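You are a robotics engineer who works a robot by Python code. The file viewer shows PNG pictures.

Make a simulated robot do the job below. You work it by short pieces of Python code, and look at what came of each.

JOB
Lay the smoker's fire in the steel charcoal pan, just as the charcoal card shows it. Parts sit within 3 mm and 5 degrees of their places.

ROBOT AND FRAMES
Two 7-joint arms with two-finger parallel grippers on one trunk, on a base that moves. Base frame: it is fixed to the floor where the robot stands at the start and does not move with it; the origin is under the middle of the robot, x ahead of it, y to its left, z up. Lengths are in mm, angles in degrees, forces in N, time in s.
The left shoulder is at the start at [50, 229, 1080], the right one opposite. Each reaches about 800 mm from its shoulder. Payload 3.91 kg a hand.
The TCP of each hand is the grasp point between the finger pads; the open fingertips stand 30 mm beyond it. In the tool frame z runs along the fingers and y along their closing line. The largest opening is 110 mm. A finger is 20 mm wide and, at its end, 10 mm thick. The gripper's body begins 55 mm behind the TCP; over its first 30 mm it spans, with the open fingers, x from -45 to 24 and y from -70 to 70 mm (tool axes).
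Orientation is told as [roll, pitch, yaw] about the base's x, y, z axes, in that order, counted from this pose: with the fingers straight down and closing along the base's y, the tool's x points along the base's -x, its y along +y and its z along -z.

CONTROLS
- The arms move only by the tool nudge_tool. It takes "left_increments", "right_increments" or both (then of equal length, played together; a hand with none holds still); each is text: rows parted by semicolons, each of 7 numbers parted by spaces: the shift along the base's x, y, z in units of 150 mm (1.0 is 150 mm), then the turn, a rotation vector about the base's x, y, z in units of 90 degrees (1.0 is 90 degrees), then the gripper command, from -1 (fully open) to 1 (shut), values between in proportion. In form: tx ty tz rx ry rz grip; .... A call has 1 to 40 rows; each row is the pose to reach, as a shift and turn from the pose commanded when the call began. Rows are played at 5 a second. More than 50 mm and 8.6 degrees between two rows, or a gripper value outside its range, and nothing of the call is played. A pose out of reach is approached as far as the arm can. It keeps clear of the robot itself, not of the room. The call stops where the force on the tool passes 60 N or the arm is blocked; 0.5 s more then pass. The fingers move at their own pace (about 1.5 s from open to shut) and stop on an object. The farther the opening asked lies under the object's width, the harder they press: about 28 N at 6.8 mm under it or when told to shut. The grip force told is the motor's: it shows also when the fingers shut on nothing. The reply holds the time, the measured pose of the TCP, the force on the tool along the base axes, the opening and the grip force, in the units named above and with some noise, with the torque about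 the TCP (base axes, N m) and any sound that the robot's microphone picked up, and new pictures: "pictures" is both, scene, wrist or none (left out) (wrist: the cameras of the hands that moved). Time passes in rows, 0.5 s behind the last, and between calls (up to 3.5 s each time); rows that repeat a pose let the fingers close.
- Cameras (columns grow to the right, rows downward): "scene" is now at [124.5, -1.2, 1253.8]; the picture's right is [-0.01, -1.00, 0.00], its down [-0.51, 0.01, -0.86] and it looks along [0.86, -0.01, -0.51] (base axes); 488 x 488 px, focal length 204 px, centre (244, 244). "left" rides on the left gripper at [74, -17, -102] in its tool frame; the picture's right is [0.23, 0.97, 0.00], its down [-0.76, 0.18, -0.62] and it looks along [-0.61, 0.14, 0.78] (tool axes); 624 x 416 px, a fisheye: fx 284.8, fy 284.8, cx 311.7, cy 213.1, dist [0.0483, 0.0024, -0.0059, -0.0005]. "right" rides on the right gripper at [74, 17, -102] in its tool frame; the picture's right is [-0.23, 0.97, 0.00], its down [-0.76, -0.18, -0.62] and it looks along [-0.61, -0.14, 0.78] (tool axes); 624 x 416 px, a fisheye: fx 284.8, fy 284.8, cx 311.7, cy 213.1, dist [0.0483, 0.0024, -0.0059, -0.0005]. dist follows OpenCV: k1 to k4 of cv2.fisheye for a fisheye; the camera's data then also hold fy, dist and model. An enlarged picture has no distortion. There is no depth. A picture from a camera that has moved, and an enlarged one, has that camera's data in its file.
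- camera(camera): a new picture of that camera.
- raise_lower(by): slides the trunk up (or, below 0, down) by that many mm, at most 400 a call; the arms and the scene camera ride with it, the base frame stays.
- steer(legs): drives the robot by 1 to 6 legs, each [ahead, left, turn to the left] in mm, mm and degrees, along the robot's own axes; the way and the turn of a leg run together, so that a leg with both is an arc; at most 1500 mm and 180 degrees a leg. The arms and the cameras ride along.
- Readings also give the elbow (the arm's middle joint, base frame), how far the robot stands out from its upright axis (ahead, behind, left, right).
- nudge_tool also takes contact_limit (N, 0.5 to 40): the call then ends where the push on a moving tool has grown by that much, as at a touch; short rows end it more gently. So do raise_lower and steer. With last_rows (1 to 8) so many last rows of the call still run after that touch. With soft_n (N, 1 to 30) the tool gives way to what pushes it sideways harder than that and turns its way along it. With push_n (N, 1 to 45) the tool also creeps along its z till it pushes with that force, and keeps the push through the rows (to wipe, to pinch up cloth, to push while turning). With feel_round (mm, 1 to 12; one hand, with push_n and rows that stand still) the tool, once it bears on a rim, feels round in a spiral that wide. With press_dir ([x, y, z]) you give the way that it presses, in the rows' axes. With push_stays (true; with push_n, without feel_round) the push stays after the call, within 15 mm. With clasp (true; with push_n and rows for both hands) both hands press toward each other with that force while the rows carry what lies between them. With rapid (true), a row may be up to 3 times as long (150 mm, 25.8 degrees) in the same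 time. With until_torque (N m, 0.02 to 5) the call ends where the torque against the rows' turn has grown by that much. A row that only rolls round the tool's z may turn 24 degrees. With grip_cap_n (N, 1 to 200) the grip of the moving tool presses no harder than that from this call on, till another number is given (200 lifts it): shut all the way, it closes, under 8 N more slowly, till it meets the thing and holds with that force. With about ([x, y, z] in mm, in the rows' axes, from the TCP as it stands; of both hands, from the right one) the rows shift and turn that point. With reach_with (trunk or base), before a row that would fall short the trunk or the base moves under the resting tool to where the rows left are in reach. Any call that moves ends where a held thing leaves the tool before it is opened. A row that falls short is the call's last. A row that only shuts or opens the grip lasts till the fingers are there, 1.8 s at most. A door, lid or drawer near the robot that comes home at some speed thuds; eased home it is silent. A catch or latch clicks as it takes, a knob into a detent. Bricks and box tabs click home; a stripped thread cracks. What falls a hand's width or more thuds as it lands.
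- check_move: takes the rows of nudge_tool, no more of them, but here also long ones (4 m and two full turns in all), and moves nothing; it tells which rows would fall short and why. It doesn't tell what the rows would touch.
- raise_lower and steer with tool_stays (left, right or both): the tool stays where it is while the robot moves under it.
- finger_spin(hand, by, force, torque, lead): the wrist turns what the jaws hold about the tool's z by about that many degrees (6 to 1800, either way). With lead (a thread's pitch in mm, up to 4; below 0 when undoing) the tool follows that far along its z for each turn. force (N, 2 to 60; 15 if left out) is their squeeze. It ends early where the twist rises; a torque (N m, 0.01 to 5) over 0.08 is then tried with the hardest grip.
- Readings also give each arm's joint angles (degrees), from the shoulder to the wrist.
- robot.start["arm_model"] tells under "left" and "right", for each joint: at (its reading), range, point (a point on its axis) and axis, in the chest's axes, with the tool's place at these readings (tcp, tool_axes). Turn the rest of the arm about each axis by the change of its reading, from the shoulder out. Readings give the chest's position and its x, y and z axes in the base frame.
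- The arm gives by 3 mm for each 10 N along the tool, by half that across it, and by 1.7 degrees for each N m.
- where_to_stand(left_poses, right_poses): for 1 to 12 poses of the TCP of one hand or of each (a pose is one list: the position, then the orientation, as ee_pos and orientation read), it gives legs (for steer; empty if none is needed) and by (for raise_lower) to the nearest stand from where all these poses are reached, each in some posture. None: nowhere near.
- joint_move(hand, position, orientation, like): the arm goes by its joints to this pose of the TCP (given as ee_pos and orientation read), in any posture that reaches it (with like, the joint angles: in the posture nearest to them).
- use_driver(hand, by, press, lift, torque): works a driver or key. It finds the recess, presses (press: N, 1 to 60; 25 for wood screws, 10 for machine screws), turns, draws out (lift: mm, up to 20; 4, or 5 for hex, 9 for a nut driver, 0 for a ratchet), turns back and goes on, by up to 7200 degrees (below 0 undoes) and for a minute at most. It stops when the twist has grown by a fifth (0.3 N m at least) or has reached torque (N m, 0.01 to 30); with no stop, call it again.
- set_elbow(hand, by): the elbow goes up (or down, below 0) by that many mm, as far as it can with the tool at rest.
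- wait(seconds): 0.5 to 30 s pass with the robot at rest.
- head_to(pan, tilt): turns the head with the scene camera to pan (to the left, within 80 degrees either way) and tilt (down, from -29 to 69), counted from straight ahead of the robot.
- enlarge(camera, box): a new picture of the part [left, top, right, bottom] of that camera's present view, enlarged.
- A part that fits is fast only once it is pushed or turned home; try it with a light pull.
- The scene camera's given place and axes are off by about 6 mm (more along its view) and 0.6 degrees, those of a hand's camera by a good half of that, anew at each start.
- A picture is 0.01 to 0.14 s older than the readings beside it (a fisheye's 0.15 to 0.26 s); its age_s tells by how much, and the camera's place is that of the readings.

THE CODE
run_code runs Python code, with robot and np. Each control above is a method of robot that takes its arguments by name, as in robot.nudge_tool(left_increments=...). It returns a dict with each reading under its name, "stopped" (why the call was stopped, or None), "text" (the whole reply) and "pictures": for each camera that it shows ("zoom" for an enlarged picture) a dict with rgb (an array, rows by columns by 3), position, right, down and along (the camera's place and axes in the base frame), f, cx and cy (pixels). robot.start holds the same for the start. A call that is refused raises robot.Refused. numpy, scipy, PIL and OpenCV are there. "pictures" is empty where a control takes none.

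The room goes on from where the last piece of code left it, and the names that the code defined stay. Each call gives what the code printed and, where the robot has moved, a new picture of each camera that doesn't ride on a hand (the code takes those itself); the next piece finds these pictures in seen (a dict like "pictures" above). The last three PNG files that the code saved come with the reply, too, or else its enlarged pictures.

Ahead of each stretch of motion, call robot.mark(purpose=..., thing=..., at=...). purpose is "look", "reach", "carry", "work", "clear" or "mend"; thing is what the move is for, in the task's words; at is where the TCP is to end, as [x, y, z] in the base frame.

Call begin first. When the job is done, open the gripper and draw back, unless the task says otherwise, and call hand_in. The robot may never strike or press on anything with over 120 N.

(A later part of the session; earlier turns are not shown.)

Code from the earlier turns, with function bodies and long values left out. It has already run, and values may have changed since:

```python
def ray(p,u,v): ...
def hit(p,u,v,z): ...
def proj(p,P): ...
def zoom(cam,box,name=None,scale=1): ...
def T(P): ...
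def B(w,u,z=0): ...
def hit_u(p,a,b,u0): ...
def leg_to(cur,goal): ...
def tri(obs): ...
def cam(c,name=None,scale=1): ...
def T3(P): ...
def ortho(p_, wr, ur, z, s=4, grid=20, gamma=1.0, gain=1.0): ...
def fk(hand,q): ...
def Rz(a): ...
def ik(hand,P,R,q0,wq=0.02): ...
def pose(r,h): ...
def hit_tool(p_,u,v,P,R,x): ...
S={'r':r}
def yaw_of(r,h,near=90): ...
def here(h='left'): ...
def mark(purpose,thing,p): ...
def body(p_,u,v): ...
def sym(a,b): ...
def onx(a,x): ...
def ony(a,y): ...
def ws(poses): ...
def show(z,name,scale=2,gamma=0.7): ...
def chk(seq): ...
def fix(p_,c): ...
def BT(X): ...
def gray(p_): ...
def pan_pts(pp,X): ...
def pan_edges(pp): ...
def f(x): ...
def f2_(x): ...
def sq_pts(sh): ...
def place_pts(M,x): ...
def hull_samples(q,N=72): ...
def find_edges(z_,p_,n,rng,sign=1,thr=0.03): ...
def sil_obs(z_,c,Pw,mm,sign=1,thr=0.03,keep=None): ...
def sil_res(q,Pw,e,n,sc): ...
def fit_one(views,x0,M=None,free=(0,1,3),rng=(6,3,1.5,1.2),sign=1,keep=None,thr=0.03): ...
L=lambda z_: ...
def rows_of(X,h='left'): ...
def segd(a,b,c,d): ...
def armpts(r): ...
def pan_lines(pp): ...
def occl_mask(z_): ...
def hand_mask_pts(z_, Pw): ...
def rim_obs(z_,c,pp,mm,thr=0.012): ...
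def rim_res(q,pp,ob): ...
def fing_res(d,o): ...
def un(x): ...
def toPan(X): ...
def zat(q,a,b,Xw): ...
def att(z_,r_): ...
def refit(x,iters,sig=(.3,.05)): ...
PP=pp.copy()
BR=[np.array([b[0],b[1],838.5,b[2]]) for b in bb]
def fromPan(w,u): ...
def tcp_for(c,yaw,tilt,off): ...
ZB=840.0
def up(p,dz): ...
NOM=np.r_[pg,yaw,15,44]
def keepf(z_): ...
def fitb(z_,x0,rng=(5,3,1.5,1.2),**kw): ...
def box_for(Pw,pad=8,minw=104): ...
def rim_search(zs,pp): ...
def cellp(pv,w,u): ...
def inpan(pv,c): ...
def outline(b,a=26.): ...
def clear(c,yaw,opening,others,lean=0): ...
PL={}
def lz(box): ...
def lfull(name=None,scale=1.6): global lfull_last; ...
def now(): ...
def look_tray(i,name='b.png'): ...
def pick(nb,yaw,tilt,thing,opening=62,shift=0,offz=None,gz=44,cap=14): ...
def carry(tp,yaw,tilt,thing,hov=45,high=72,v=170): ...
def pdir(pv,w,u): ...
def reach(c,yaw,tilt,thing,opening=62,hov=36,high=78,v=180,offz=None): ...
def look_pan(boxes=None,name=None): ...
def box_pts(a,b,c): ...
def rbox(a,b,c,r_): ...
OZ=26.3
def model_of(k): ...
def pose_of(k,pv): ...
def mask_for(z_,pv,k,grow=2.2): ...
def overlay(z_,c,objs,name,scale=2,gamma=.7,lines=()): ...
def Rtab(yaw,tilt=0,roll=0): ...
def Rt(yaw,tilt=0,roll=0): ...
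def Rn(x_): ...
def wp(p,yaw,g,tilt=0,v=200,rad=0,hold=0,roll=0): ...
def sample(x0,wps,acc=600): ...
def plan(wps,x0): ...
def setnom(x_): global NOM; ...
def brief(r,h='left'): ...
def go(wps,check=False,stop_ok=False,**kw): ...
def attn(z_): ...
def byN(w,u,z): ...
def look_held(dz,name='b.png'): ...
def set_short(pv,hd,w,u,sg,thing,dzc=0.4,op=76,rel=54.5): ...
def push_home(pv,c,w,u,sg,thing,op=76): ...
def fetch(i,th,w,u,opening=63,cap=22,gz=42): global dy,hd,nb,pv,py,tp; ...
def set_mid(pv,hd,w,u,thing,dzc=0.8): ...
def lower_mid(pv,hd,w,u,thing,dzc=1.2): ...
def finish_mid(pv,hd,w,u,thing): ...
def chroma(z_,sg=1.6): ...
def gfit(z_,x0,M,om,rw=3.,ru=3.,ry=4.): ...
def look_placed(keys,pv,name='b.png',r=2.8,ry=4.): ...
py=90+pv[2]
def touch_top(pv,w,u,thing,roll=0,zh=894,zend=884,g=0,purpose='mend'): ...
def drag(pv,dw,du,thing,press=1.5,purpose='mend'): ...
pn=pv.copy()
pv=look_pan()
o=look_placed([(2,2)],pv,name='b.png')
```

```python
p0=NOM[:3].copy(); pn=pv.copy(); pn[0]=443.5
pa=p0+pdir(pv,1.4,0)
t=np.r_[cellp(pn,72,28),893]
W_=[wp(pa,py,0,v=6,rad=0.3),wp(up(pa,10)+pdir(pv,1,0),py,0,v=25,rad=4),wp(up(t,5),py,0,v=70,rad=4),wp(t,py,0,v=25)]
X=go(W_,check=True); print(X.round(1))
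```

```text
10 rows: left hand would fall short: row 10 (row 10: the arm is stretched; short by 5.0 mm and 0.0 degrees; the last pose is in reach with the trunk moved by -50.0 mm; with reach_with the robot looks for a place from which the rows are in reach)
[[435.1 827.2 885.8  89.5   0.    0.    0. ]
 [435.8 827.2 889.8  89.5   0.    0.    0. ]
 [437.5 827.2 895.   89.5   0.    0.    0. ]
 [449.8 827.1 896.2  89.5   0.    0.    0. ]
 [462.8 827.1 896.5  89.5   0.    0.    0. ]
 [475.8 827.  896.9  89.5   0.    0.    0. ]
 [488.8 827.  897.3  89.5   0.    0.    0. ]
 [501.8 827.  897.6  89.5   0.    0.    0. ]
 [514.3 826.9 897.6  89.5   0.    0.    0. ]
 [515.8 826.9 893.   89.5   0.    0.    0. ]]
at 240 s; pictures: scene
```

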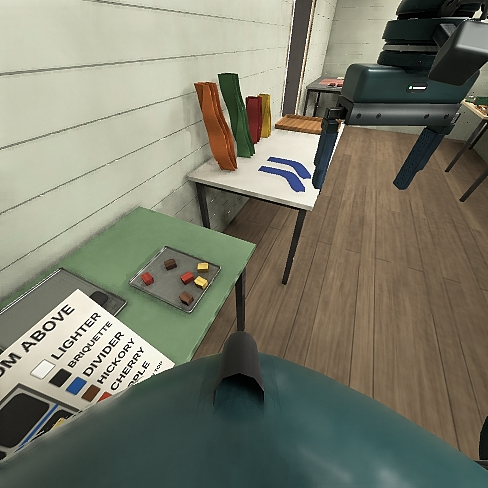

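```python
cp=Rt(py,0,14)@np.array([0,7,30.]); print(cp)
t=np.r_[cellp(pn,66.5,28),863.5]-cp
W_=[wp(pa,py,0,v=6,rad=0.3,hold=1),wp(up(pa,10)+pdir(pv,1,0),py,0,v=25,rad=4),wp(up(t,5),py,0,v=70,rad=4,roll=14),wp(t,py,0,v=25,roll=14)]
mark('mend','briquettes R2C2 and R3C2',up(t,-7))
go(W_)
pv=look_pan(); o=look_placed([(3,2),(2,2),(3,3)],pv,name='b.png',r=3); print(inpan(pv,NOM[:3]+cp)); lfull('a.png')
```

```text
[  0.47  -0.   -30.8 ]
11 rows, now [509.9 827.  894.3  89.5   0.    0.   14. ]
  t 242.7 | tcp [510.6 825.3 895.1] oerr [-0.  -0.  -0.7] F [ 0.4  0.2 -0.4] grip 0.0 22.5 | elb [ 227.  823. 1267.] card 185 204 q [ 28.  93. -90.  50. -39.  35. -89.] cz 1268.7
pan [442.48 799.27  -0.44 859.35] d [-1.82  0.01  0.41 -1.98] n [ 0 21  0  0  0 22  0  2] med 0.1
(3, 2) at [64.82 27.72  2.5 ] err [3.82 0.72] 71 0.237
(2, 2) at [ 2.14 26.98 -1.  ] err [ 2.14 -0.02] 115 0.272
(3, 3) at [ 63.28 -26.26   1.16] err [2.28 0.74] 120 0.234
[67.63 28.23]
at 243 s; pictures: scene, b.png, a.png
```

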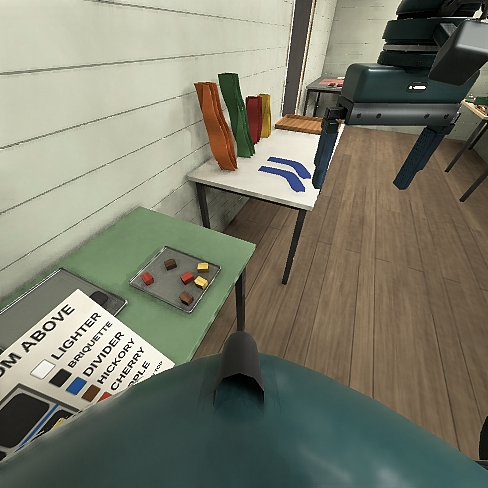

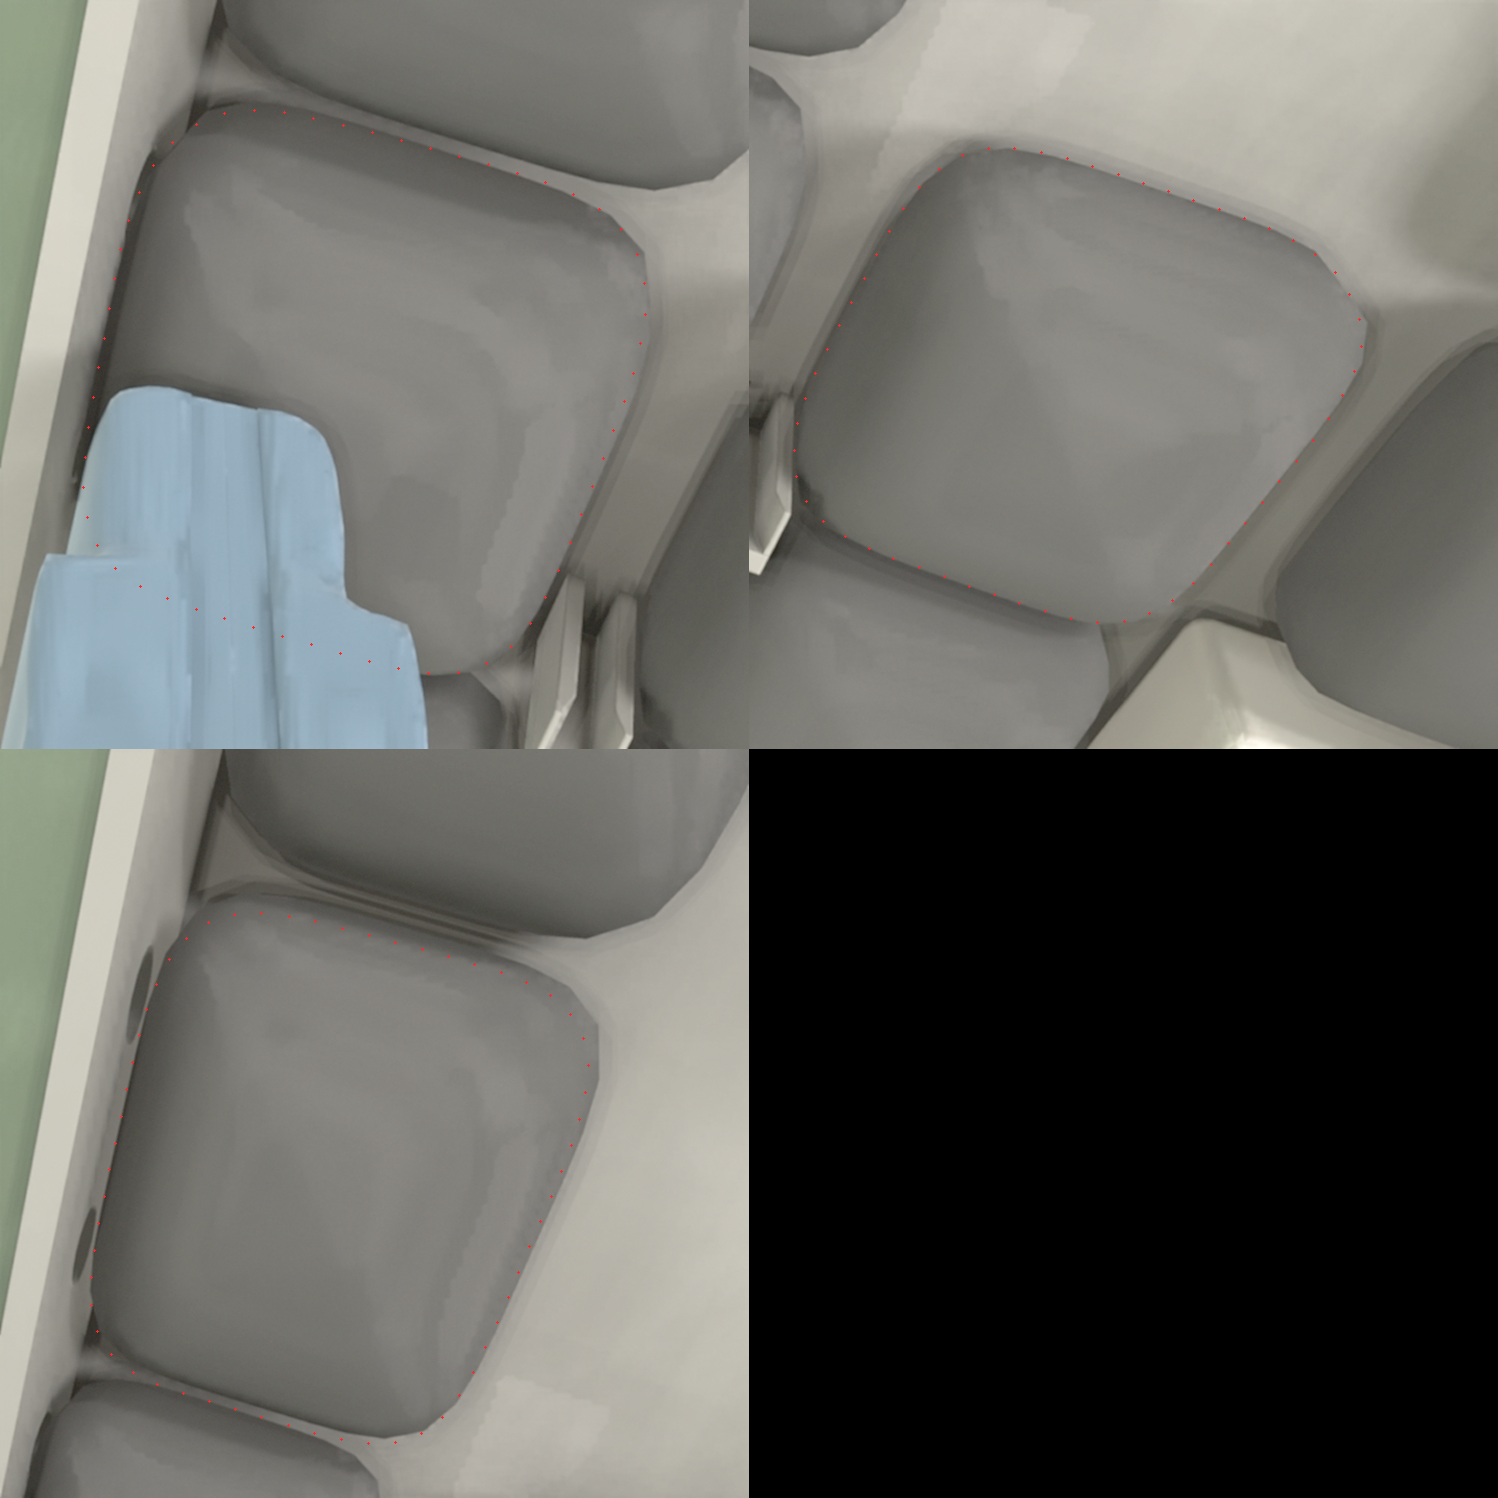

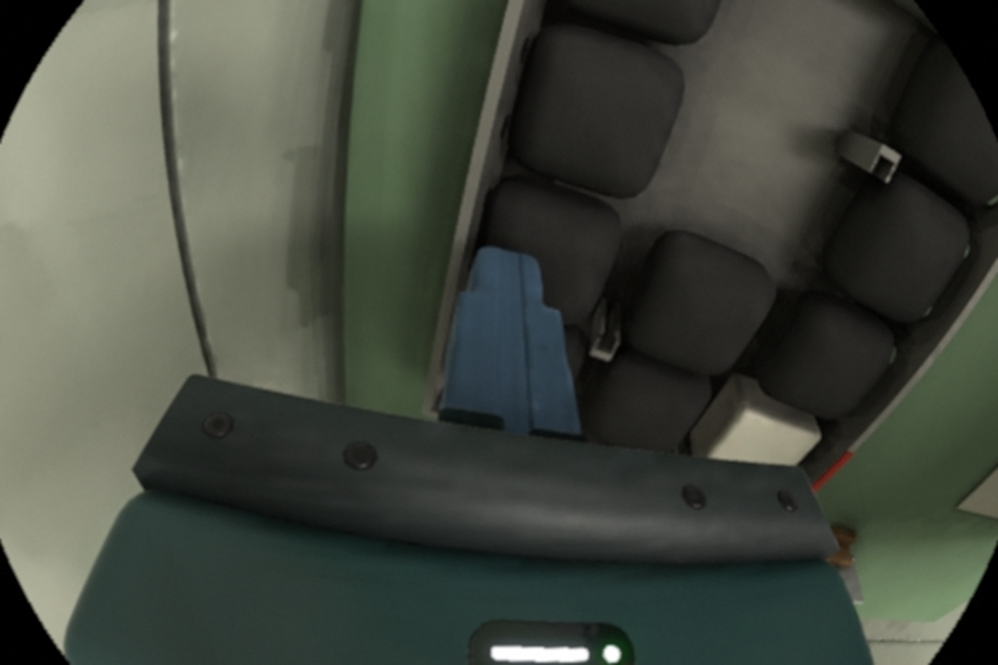

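```python
pv=look_pan([[235,0,385,150],[215,120,365,270],[474,150,624,300]]); PL[2,2]=np.array([0.5,27,0]); o=look_placed([(3,2),(2,2),(3,3),(1,2)],pv,name=None,r=3); print(inpan(pv,NOM[:3]+cp))
```

```text
pan [442.47 799.27  -0.44 859.3 ] d [-1.83  0.01  0.41 -2.03] n [ 0 19  0  0  0 21  0  2] med 0.1
(3, 2) at [64.82 27.72  2.  ] err [3.82 0.72] 71 0.237
(2, 2) at [ 2.3  26.97 -0.5 ] err [ 2.3  -0.03] 116 0.272
(3, 3) at [ 63.28 -26.26   1.16] err [2.28 0.74] 120 0.233
(1, 2) at [-62.22  26.6    0.  ] err [-1.22 -0.4 ] 102 0.253
[67.64 28.23]
at 243 s; pictures: 715_zoom.png, 716_zoom.png, 717_zoom.png
```

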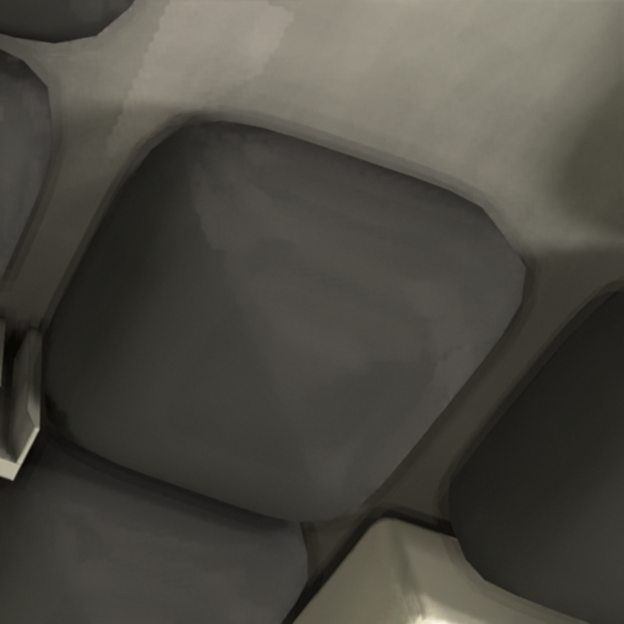

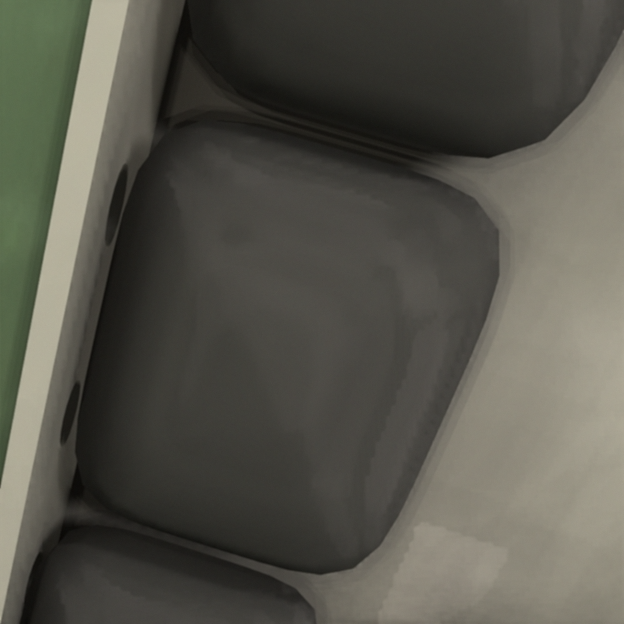

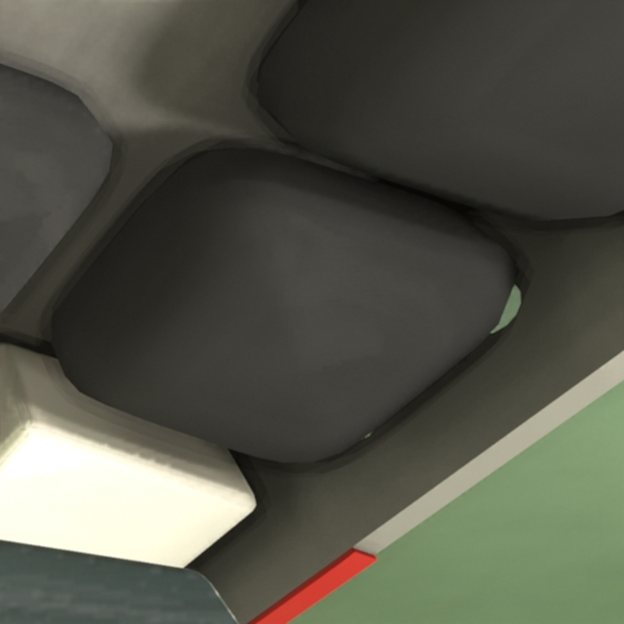

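```python
PL[2,2]=np.array([1.8,27,0])
mark('mend','briquette R3C2',np.r_[NOM[:2],887])
go([wp(np.r_[NOM[:2],883.5],py,0,v=8,roll=14)],contact_limit=3,stop_ok=True)
pv=look_pan(); o=look_placed([(3,2)],pv,name=None); print(inpan(pv,NOM[:3]+cp))
drag(pv,-3.2,-0.6,'briquette R3C2')
PL[3,2]=np.array([62.5,27.3,0]); pv=look_pan(); o=look_placed([(3,2),(3,3)],pv,name='b.png'); print(inpan(pv,NOM[:3]+cp))
```

```text
7 rows, now [509.9 827.  888.1  89.5   0.    0.   14. ]
  t 244.5 | tcp [509.9 825.9 888.7] oerr [-0.  -0.1 -0.7] F [ 0.3 -0.8  0.4] grip 0.0 21.9 | elb [ 229.  823. 1260.] card 181 200 q [ 27.  92. -90.  50. -38.  34. -89.] cz 1268.7
   {'stopped in row 7 (left hand)': "the force on the tool changed by as much as was asked; the commanded pose now lies on the row's line, as far along as the tool got"}
pan [443.09 799.27  -0.5  861.14] d [-1.21  0.01  0.35 -0.19] n [ 0 20  0  9  0 20  0  8] med 0.1
(3, 2) at [64.19 26.68  1.  ] err [ 3.19 -0.32] 68 0.227
[66.99 28.29]
4 rows, now [506.7 826.4 886.6  89.5   0.    0.   14. ]
  t 245.6 | tcp [508.2 826.1 886.6] oerr [ 0.1 -0.2 -0.6] F [ 1.2 -0.6  2.6] grip 0.0 21.4 | elb [ 227.  823. 1262.] card 182 199 q [ 27.  92. -90.  51. -38.  34. -89.] cz 1268.7
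pan [440.94 799.27  -0.54 860.2 ] d [-3.36  0.01  0.31 -1.13] n [ 0 19  0 11  0 20  0 11] med 0.1
(3, 2) at [63.19 26.03  1.  ] err [ 2.19 -0.97] 69 0.247
(3, 3) at [ 63.03 -29.1    0.16] err [ 2.03 -2.1 ] 120 0.252
[65.92 27.76]
at 246 s; pictures: scene, b.png
```

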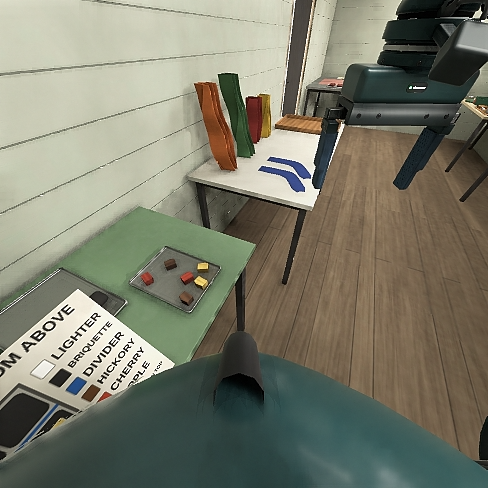

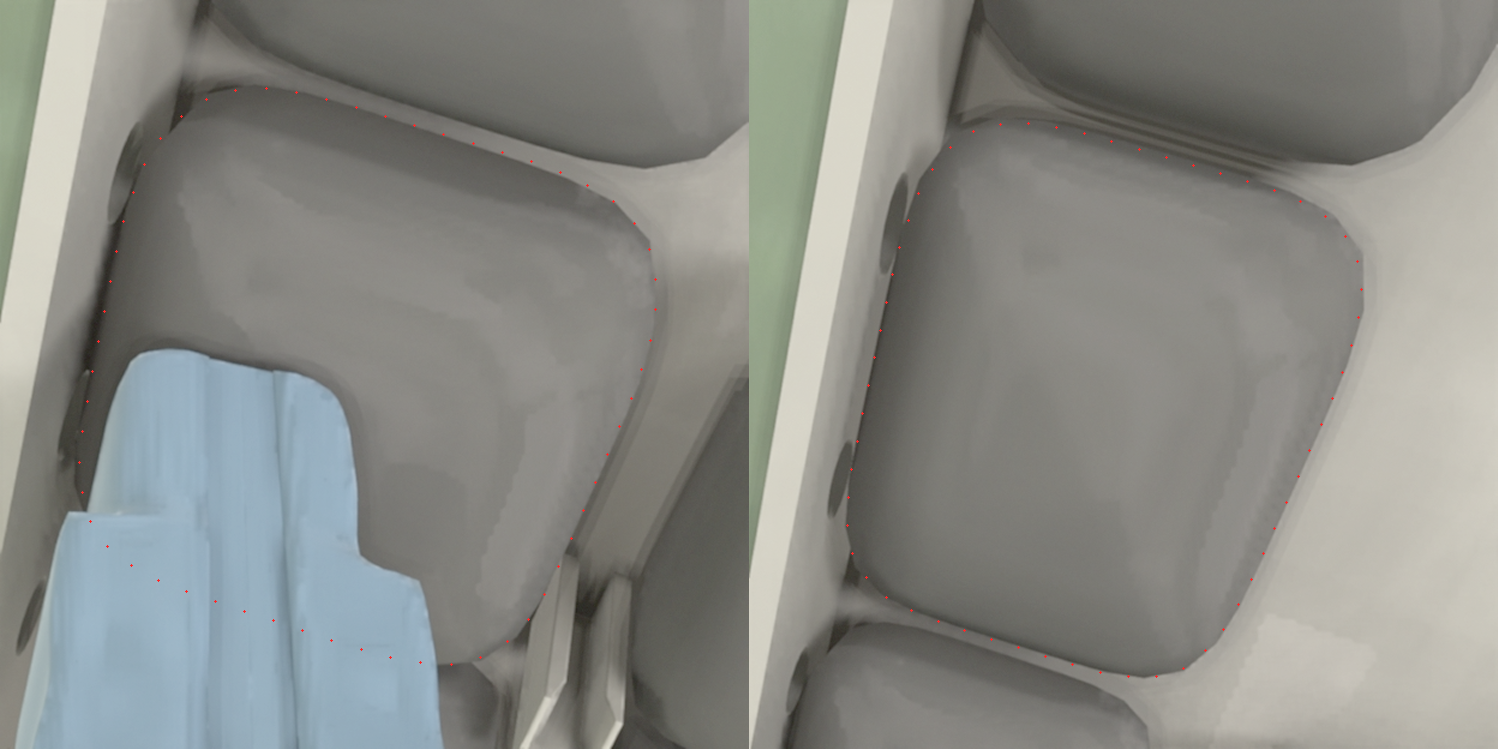

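```python
drag(pv,-1.6,0.2,'briquette R3C2',press=0)
PL[3,2]=np.array([61.7,26.5,0]); pv=look_pan(); o=look_placed([(3,2)],pv,name='b.png'); print(inpan(pv,NOM[:3]+cp))
```

```text
2 rows, now [505.1 826.6 886.6  89.5   0.    0.   14. ]
  t 246.1 | tcp [506.4 826.3 888.3] oerr [-0.  -0.2 -0.6] F [ 1.9 -0.4  3.4] grip 0.0 21.9 | elb [ 226.  822. 1262.] card 182 199 q [ 27.  92. -90.  52. -38.  33. -89.] cz 1268.7
pan [445.42 799.25  -0.81 864.28] d [ 1.12 -0.01  0.04  2.95] n [ 0  0  0 10  0 17  0 11] med 0.17
(3, 2) at [58.42 26.57 -5.5 ] err [-2.58 -0.43] 66 0.179
[59.71 28.22]
at 246 s; pictures: scene, b.png
```

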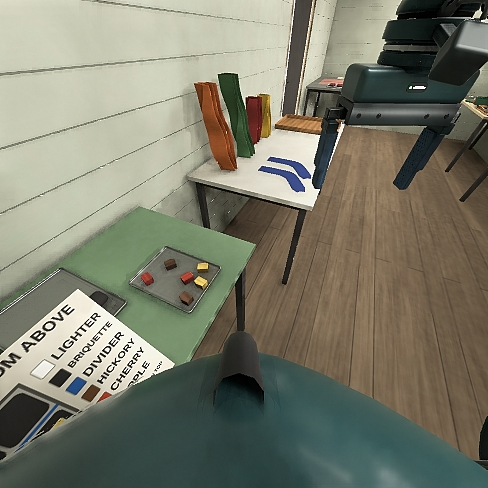

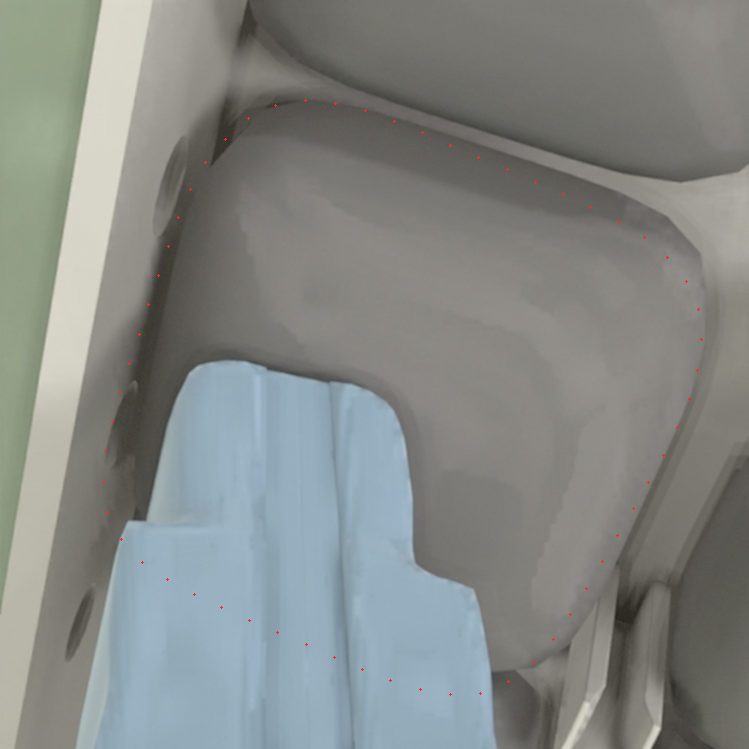

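```python
PP0=PP.copy(); PP[0]=442.6; PP[2]=-0.65; PP[1]=799.5
pv=look_pan(); o=look_placed([(3,2)],pv,name='b.png'); print(inpan(pv,NOM[:3]+cp))
```

```text
pan [440.63 799.51  -0.52 860.18] d [-1.97  0.01  0.13 -1.15] n [ 0 20  0 11  0 20  0 11] med 0.1
(3, 2) at [61.97 27.14 -0.5 ] err [0.97 0.14] 69 0.199
[64.64 27.69]
at 246 s; pictures: b.png
```

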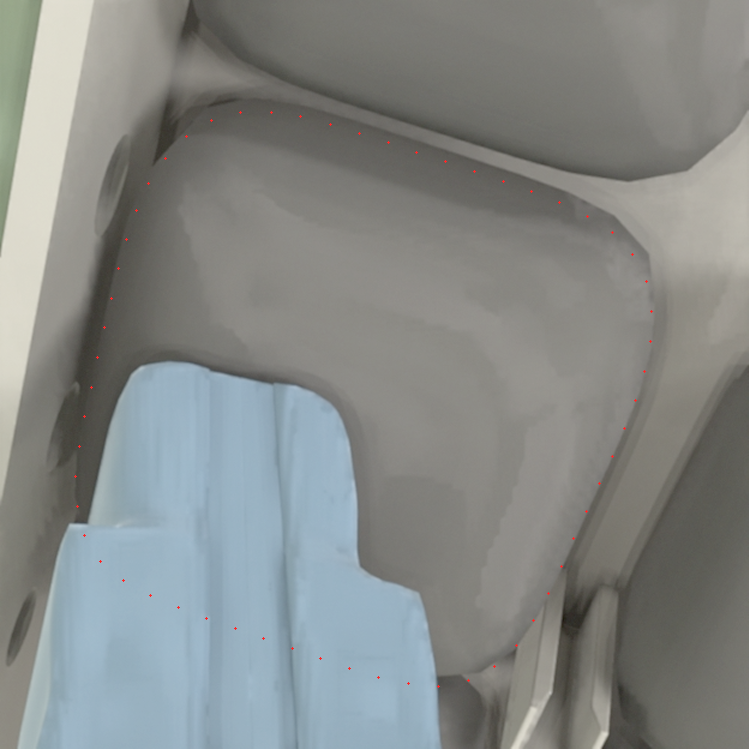

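```python
PP[0]=443.0; PL[3,2]=np.array([61.5,26.7,0]); print(BR[8],BR[9])
i=9; th='briquette for R2C4'; yw=180+BR[i][3]
pg=tcp_for(BR[i][:3],yw,0,[0,0,OZ]); p0=NOM[:3].copy(); zt=pg[2]+78
mark('reach',th,pg)
go([wp(up(p0,10),py,0,v=25,rad=4,roll=14),wp([p0[0]-10,p0[1]-5,zt],py,20,v=110,rad=30,roll=8),wp([pg[0],pg[1],zt],yw,63,v=180,rad=34),wp(up(pg,36),yw,63,v=70)])
nb=look_tray(i,name='c.png'); lfull('a.png')
```

```text
[319.57 442.86 838.5    1.14] [281.32 525.18 838.5   -0.22]
20 rows, now [281.3 525.2 900.8 179.8   0.   63.    0. ]
  t 250.6 | tcp [282.3 524.9 900.5] oerr [-0.3  0.  -0.7] F [-0.4  0.   0.1] grip 62.3 0.0 | elb [ 234.  797. 1217.] card 151 139 q [  15.   81.  -42.  102. -105.   66.   83.] cz 1268.7
tray 9 [279.66 525.08 838.5    0.22] d [-1.65 -0.09  0.    0.44] 72 0.1
at 251 s; pictures: scene, c.png, a.png
```

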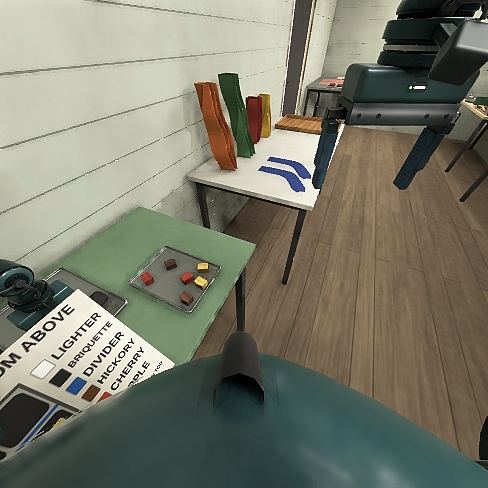

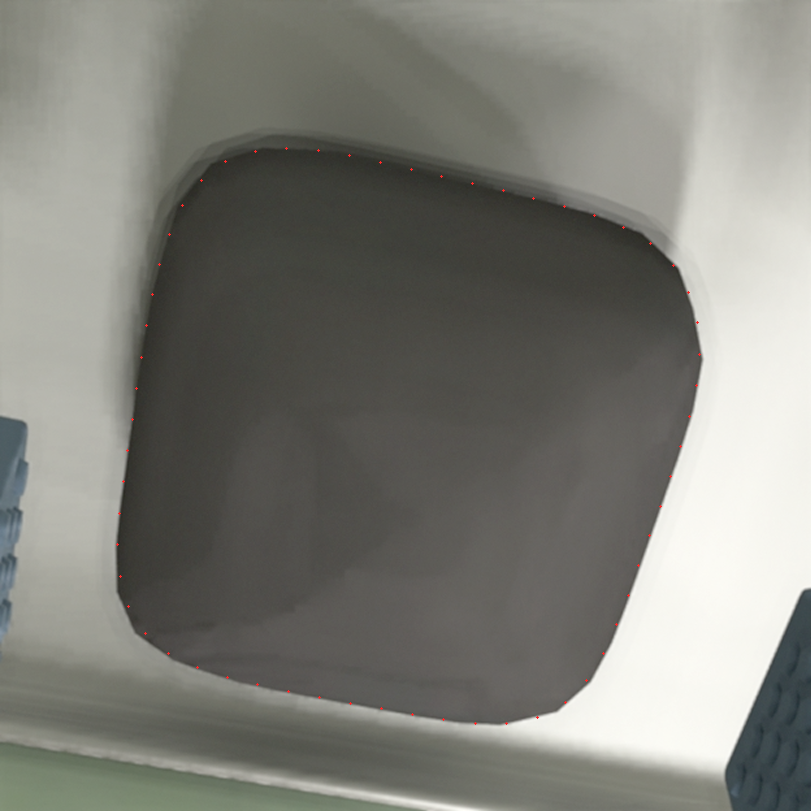

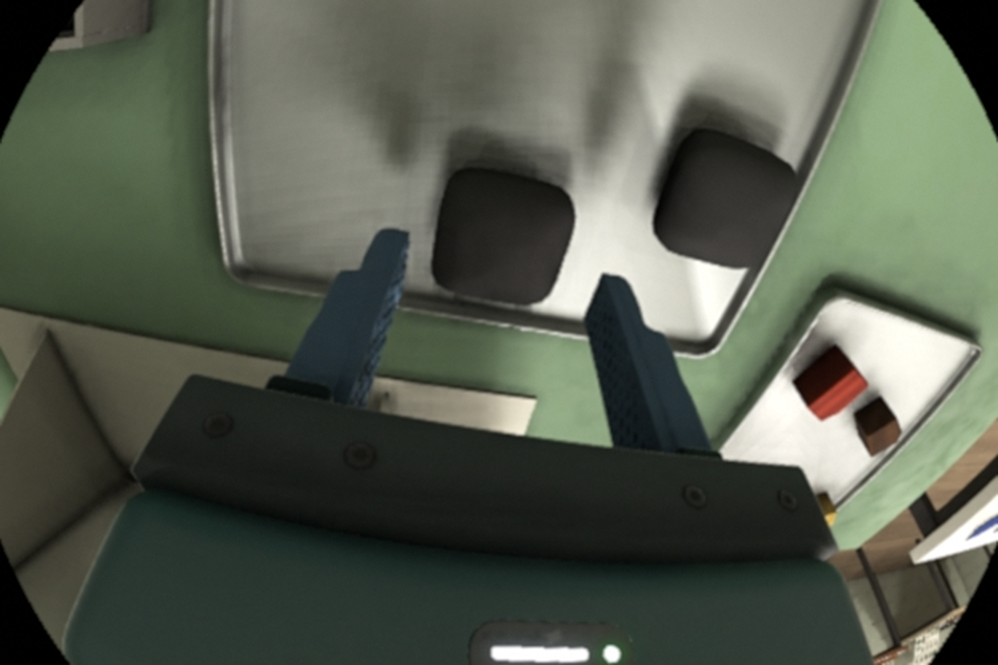

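```python
WZ=[lz([474,195,584,305])]
pick(nb,180+nb[3],0,th,opening=63,offz=OZ+0.5,cap=22,gz=42)
assert 47<S['r']['left_grip_width']<53
py=180+PP[2]; tp=tcp_for([*fromPan(1,-64),ZB],py,0,[0,0,OZ])
carry(tp,py,0,th,hov=42)
lfull('a.png'); pv=look_pan(); hd,dy=look_held(OZ-0.5)
```

```text
11 rows, now [279.7 525.1 865.3 180.2   0.   42.    0. ]
  t 253.6 | tcp [280.4 524.9 864.9] oerr [-0.3  0.1 -0.7] F [ 0.2  0.4 -0.8] grip 49.9 21.1 | elb [ 233.  787. 1192.] card 133 128 q [  16.   77.  -46.   98. -108.   63.   83.] cz 1270.5
14 rows, now [443.3 735.5 908.3 179.4   0.   42.    0. ]
  t 256.8 | tcp [444.1 736.3 907.9] oerr [-0.3 -0.2 -0.6] F [-0.2 -0.1 -0.4] grip 49.9 21.1 | elb [ 229.  820. 1290.] card 200 219 q [ 14.  96. -64.  68. -59.  48.  25.] cz 1270.5
pan [440.62 800.38  -0.82 861.49] d [-2.38  0.88 -0.17  0.17] n [18 38 39  0 19 37 40  0] med 0.11
held [  0.39  -0.07 -25.8    0.16] 31 0.09 | z free [  0.64   0.02 -25.08   0.06] 0.06
at 257 s; pictures: scene, a.png, b.png
```

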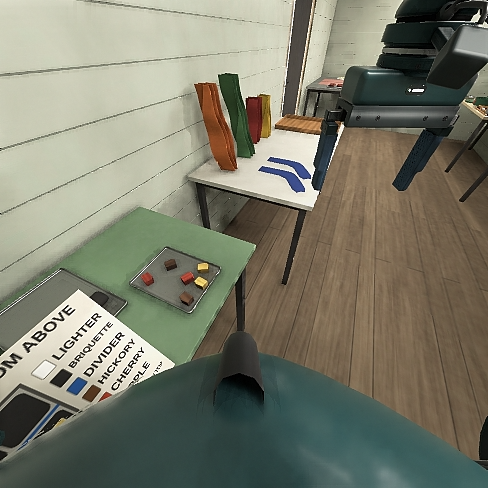

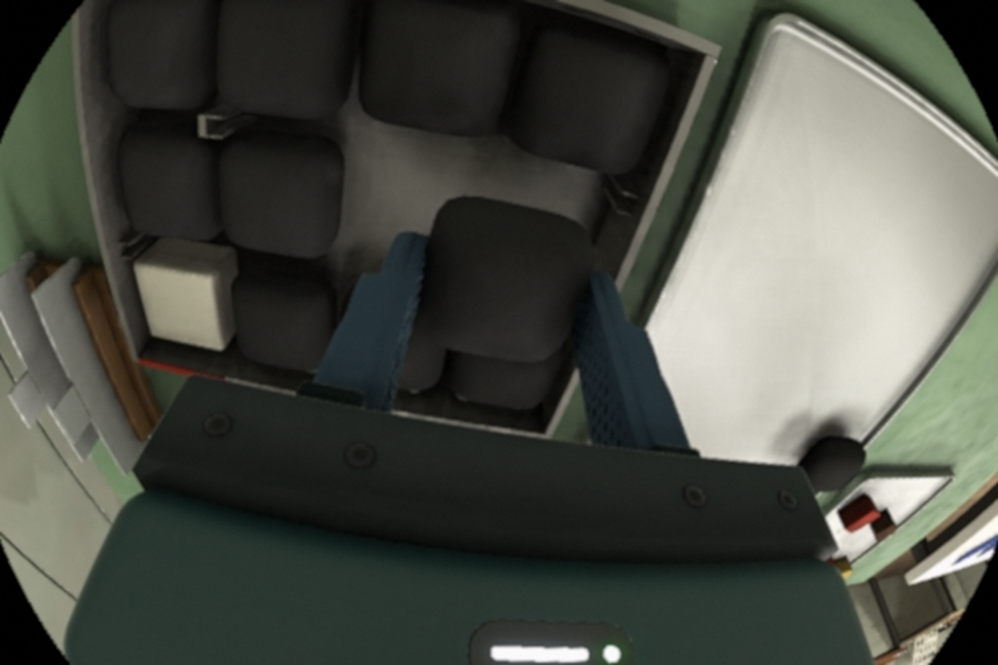

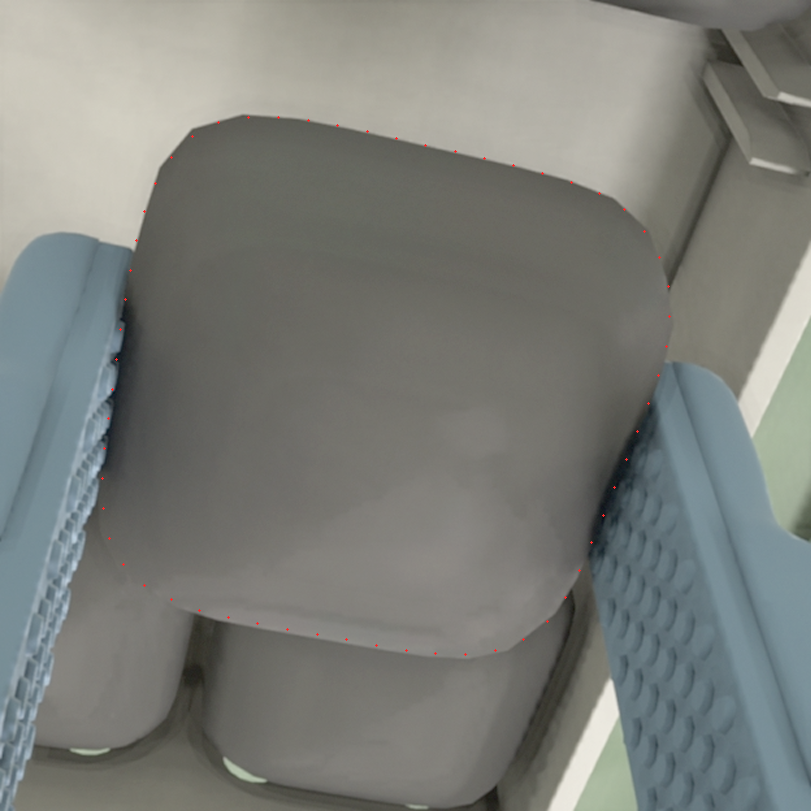

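```python
RZ=[lz([0,150,150,300])]
q=fix(lfull_last,'left')
for uv in [(648,325),(700,215),(740,110)]:
    print(inpan(pv,T3(hit(q,uv[0]/1.6,uv[1]/1.6,832))))
o=look_placed([(2,2),(2,1),(1,2),(3,3),(3,4),(3,2)],pv,name='b.png')
```

```text
[ -31.6  -147.76]
[  29.42 -146.58]
[  77.38 -143.81]
(2, 2) at [ 1.52 27.16 -0.5 ] err [1.52 0.16] 116 0.251
(2, 1) at [ 0.24 80.75 -2.18] err [ 0.24 -0.25] 81 0.205
(1, 2) at [-63.9   27.18  -0.5 ] err [-2.9   0.18] 100 0.219
(3, 3) at [ 62.85 -27.3    1.16] err [ 1.85 -0.3 ] 95 0.269
(3, 4) at [ 63.24 -81.21   0.62] err [ 2.24 -0.21] 120 0.233
(3, 2) at [60.16 27.76  0.  ] err [-0.84  0.76] 91 0.298
at 257 s; pictures: none, as the robot has not moved
```

```python
py=180+pv[2]-dy; dzp=pv[5]-PP[5]
tp=np.r_[cellp(pv,0.8,-64),ZB+dzp+0.4]-hd
mark('carry',th,tp)
t2=np.r_[cellp(pv,0.8,-76.5),tp[2]+33]
go([wp(up(tp,37),py,42,v=25,rad=4),wp(tp,py,42,v=23,hold=1),wp(tp,py,56,hold=1),wp(up(tp,33),py,56,v=25),wp(t2,py,81,v=25,hold=1)],contact_limit=6)
PL[2,4]=np.array([0.8,-64,0]); lfull('a.png'); pv=look_pan(); o=look_placed([(2,4)],pv,name='b.png'); print(inpan(pv,NOM))
```

```text
24 rows, now [440.3 723.9 899.1 179.    0.   81.    0. ]
  t 262.2 | tcp [440.6 724.  897.8] oerr [-0.4 -0.2 -0.5] F [ 0.2 -0.3  0.7] grip 80.7 0.1 | elb [ 230.  819. 1282.] card 196 213 q [ 14.  95. -62.  68. -62.  48.  27.] cz 1270.5
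pan [441.36 799.94  -0.73 862.32] d [-1.64  0.44 -0.08  0.99] n [24 39 32  0 26 38 40  0] med 0.14
(2, 4) at [  0.51 -63.32   0.  ] err [ 0.51 17.68] 112 0.27
[ -0.06 -76.07]
at 262 s; pictures: scene, a.png, b.png
```

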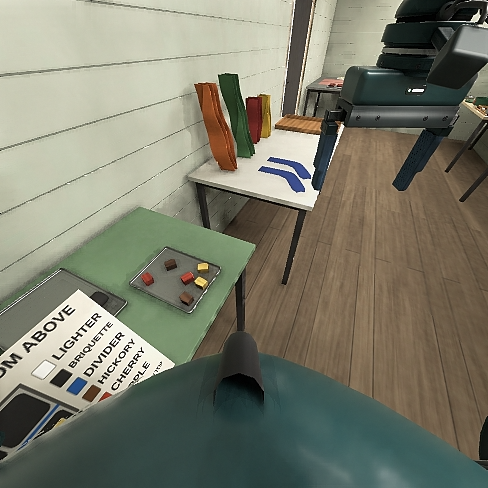

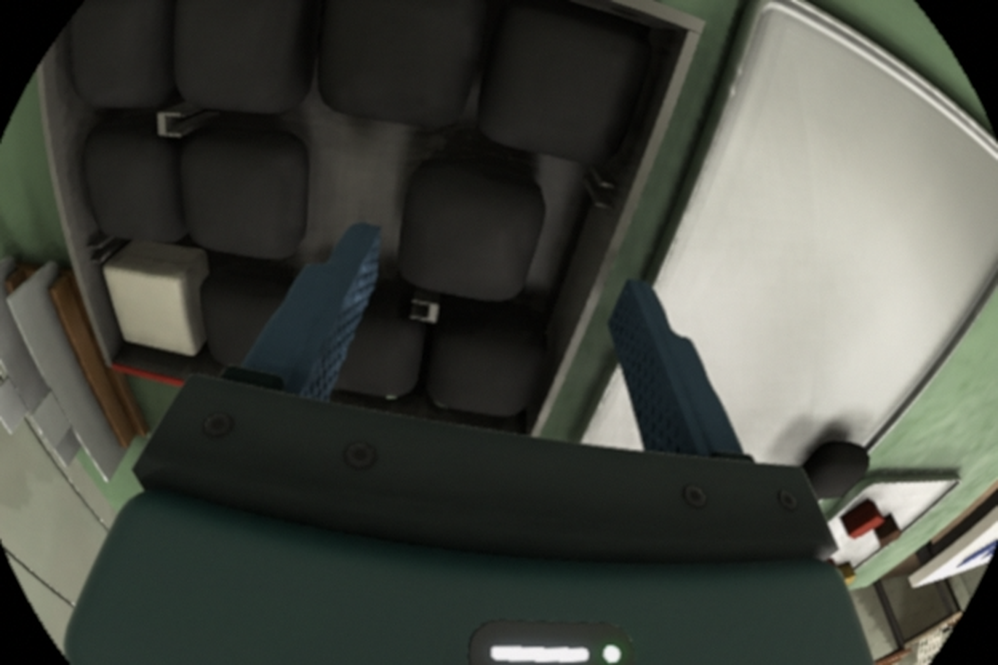

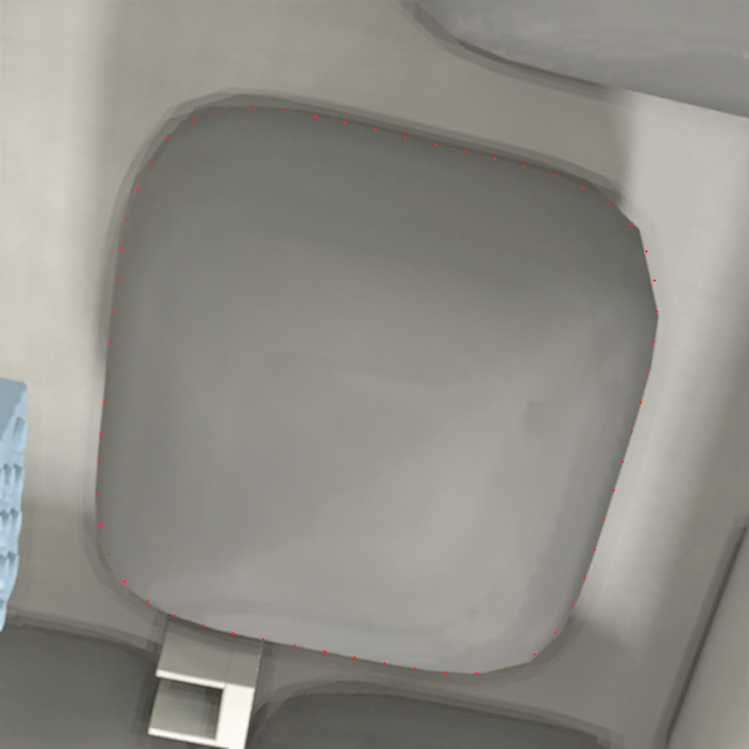

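```python
py=180+pv[2]+0.4; zt=ZB+pv[5]-PP[5]+25.0; op_=S['r']['left_grip_width']
pa=np.r_[cellp(pv,-0.2,-75.7),zt]; pb=np.r_[cellp(pv,-0.4,-81+26.1-op_/2),zt]
mark('work',th,pb)
go([wp(pa,py,81,v=25,rad=2),wp(pb,py,81,v=20,hold=1),wp(pb+pdir(pv,0,3),py,81,v=25,rad=2),wp(up(pb,34)+pdir(pv,0,4),py,81,v=25)],contact_limit=4)
PL[2,4]=np.array([0.5,-81,0]); lfull('a.png'); pv=look_pan(); o=look_placed([(2,4),(1,4),(1,3),(3,4)],pv,name='b.png'); print(inpan(pv,NOM))
```

```text
21 rows, now [439.8 708.7 900.  179.7   0.   81.    0. ]
  t 266.9 | tcp [441.7 708.7 899.3] oerr [-0.4 -0.3 -0.7] F [-0.3  0.4 -0.5] grip 80.7 0.0 | elb [ 230.  821. 1276.] card 192 210 q [ 15.  94. -60.  69. -65.  50.  31.] cz 1270.5
pan [442.69 799.12  -0.62 862.42] d [-0.31 -0.38  0.03  1.09] n [24  0 17  6 25  0 18  1] med 0.2
(2, 4) at [ -2.39 -80.23   0.5 ] err [-2.39  0.77] 120 0.26
(1, 4) at [-66.07 -82.87  -0.07] err [-5.07 -1.87] 120 0.273
(1, 3) at [-65.99 -27.79  -0.94] err [-4.99 -0.79] 43 0.307
(3, 4) at [ 59.64 -81.49   0.62] err [-1.36 -0.49] 102 0.32
[ -1.93 -90.45]
at 267 s; pictures: scene, a.png, b.png
```

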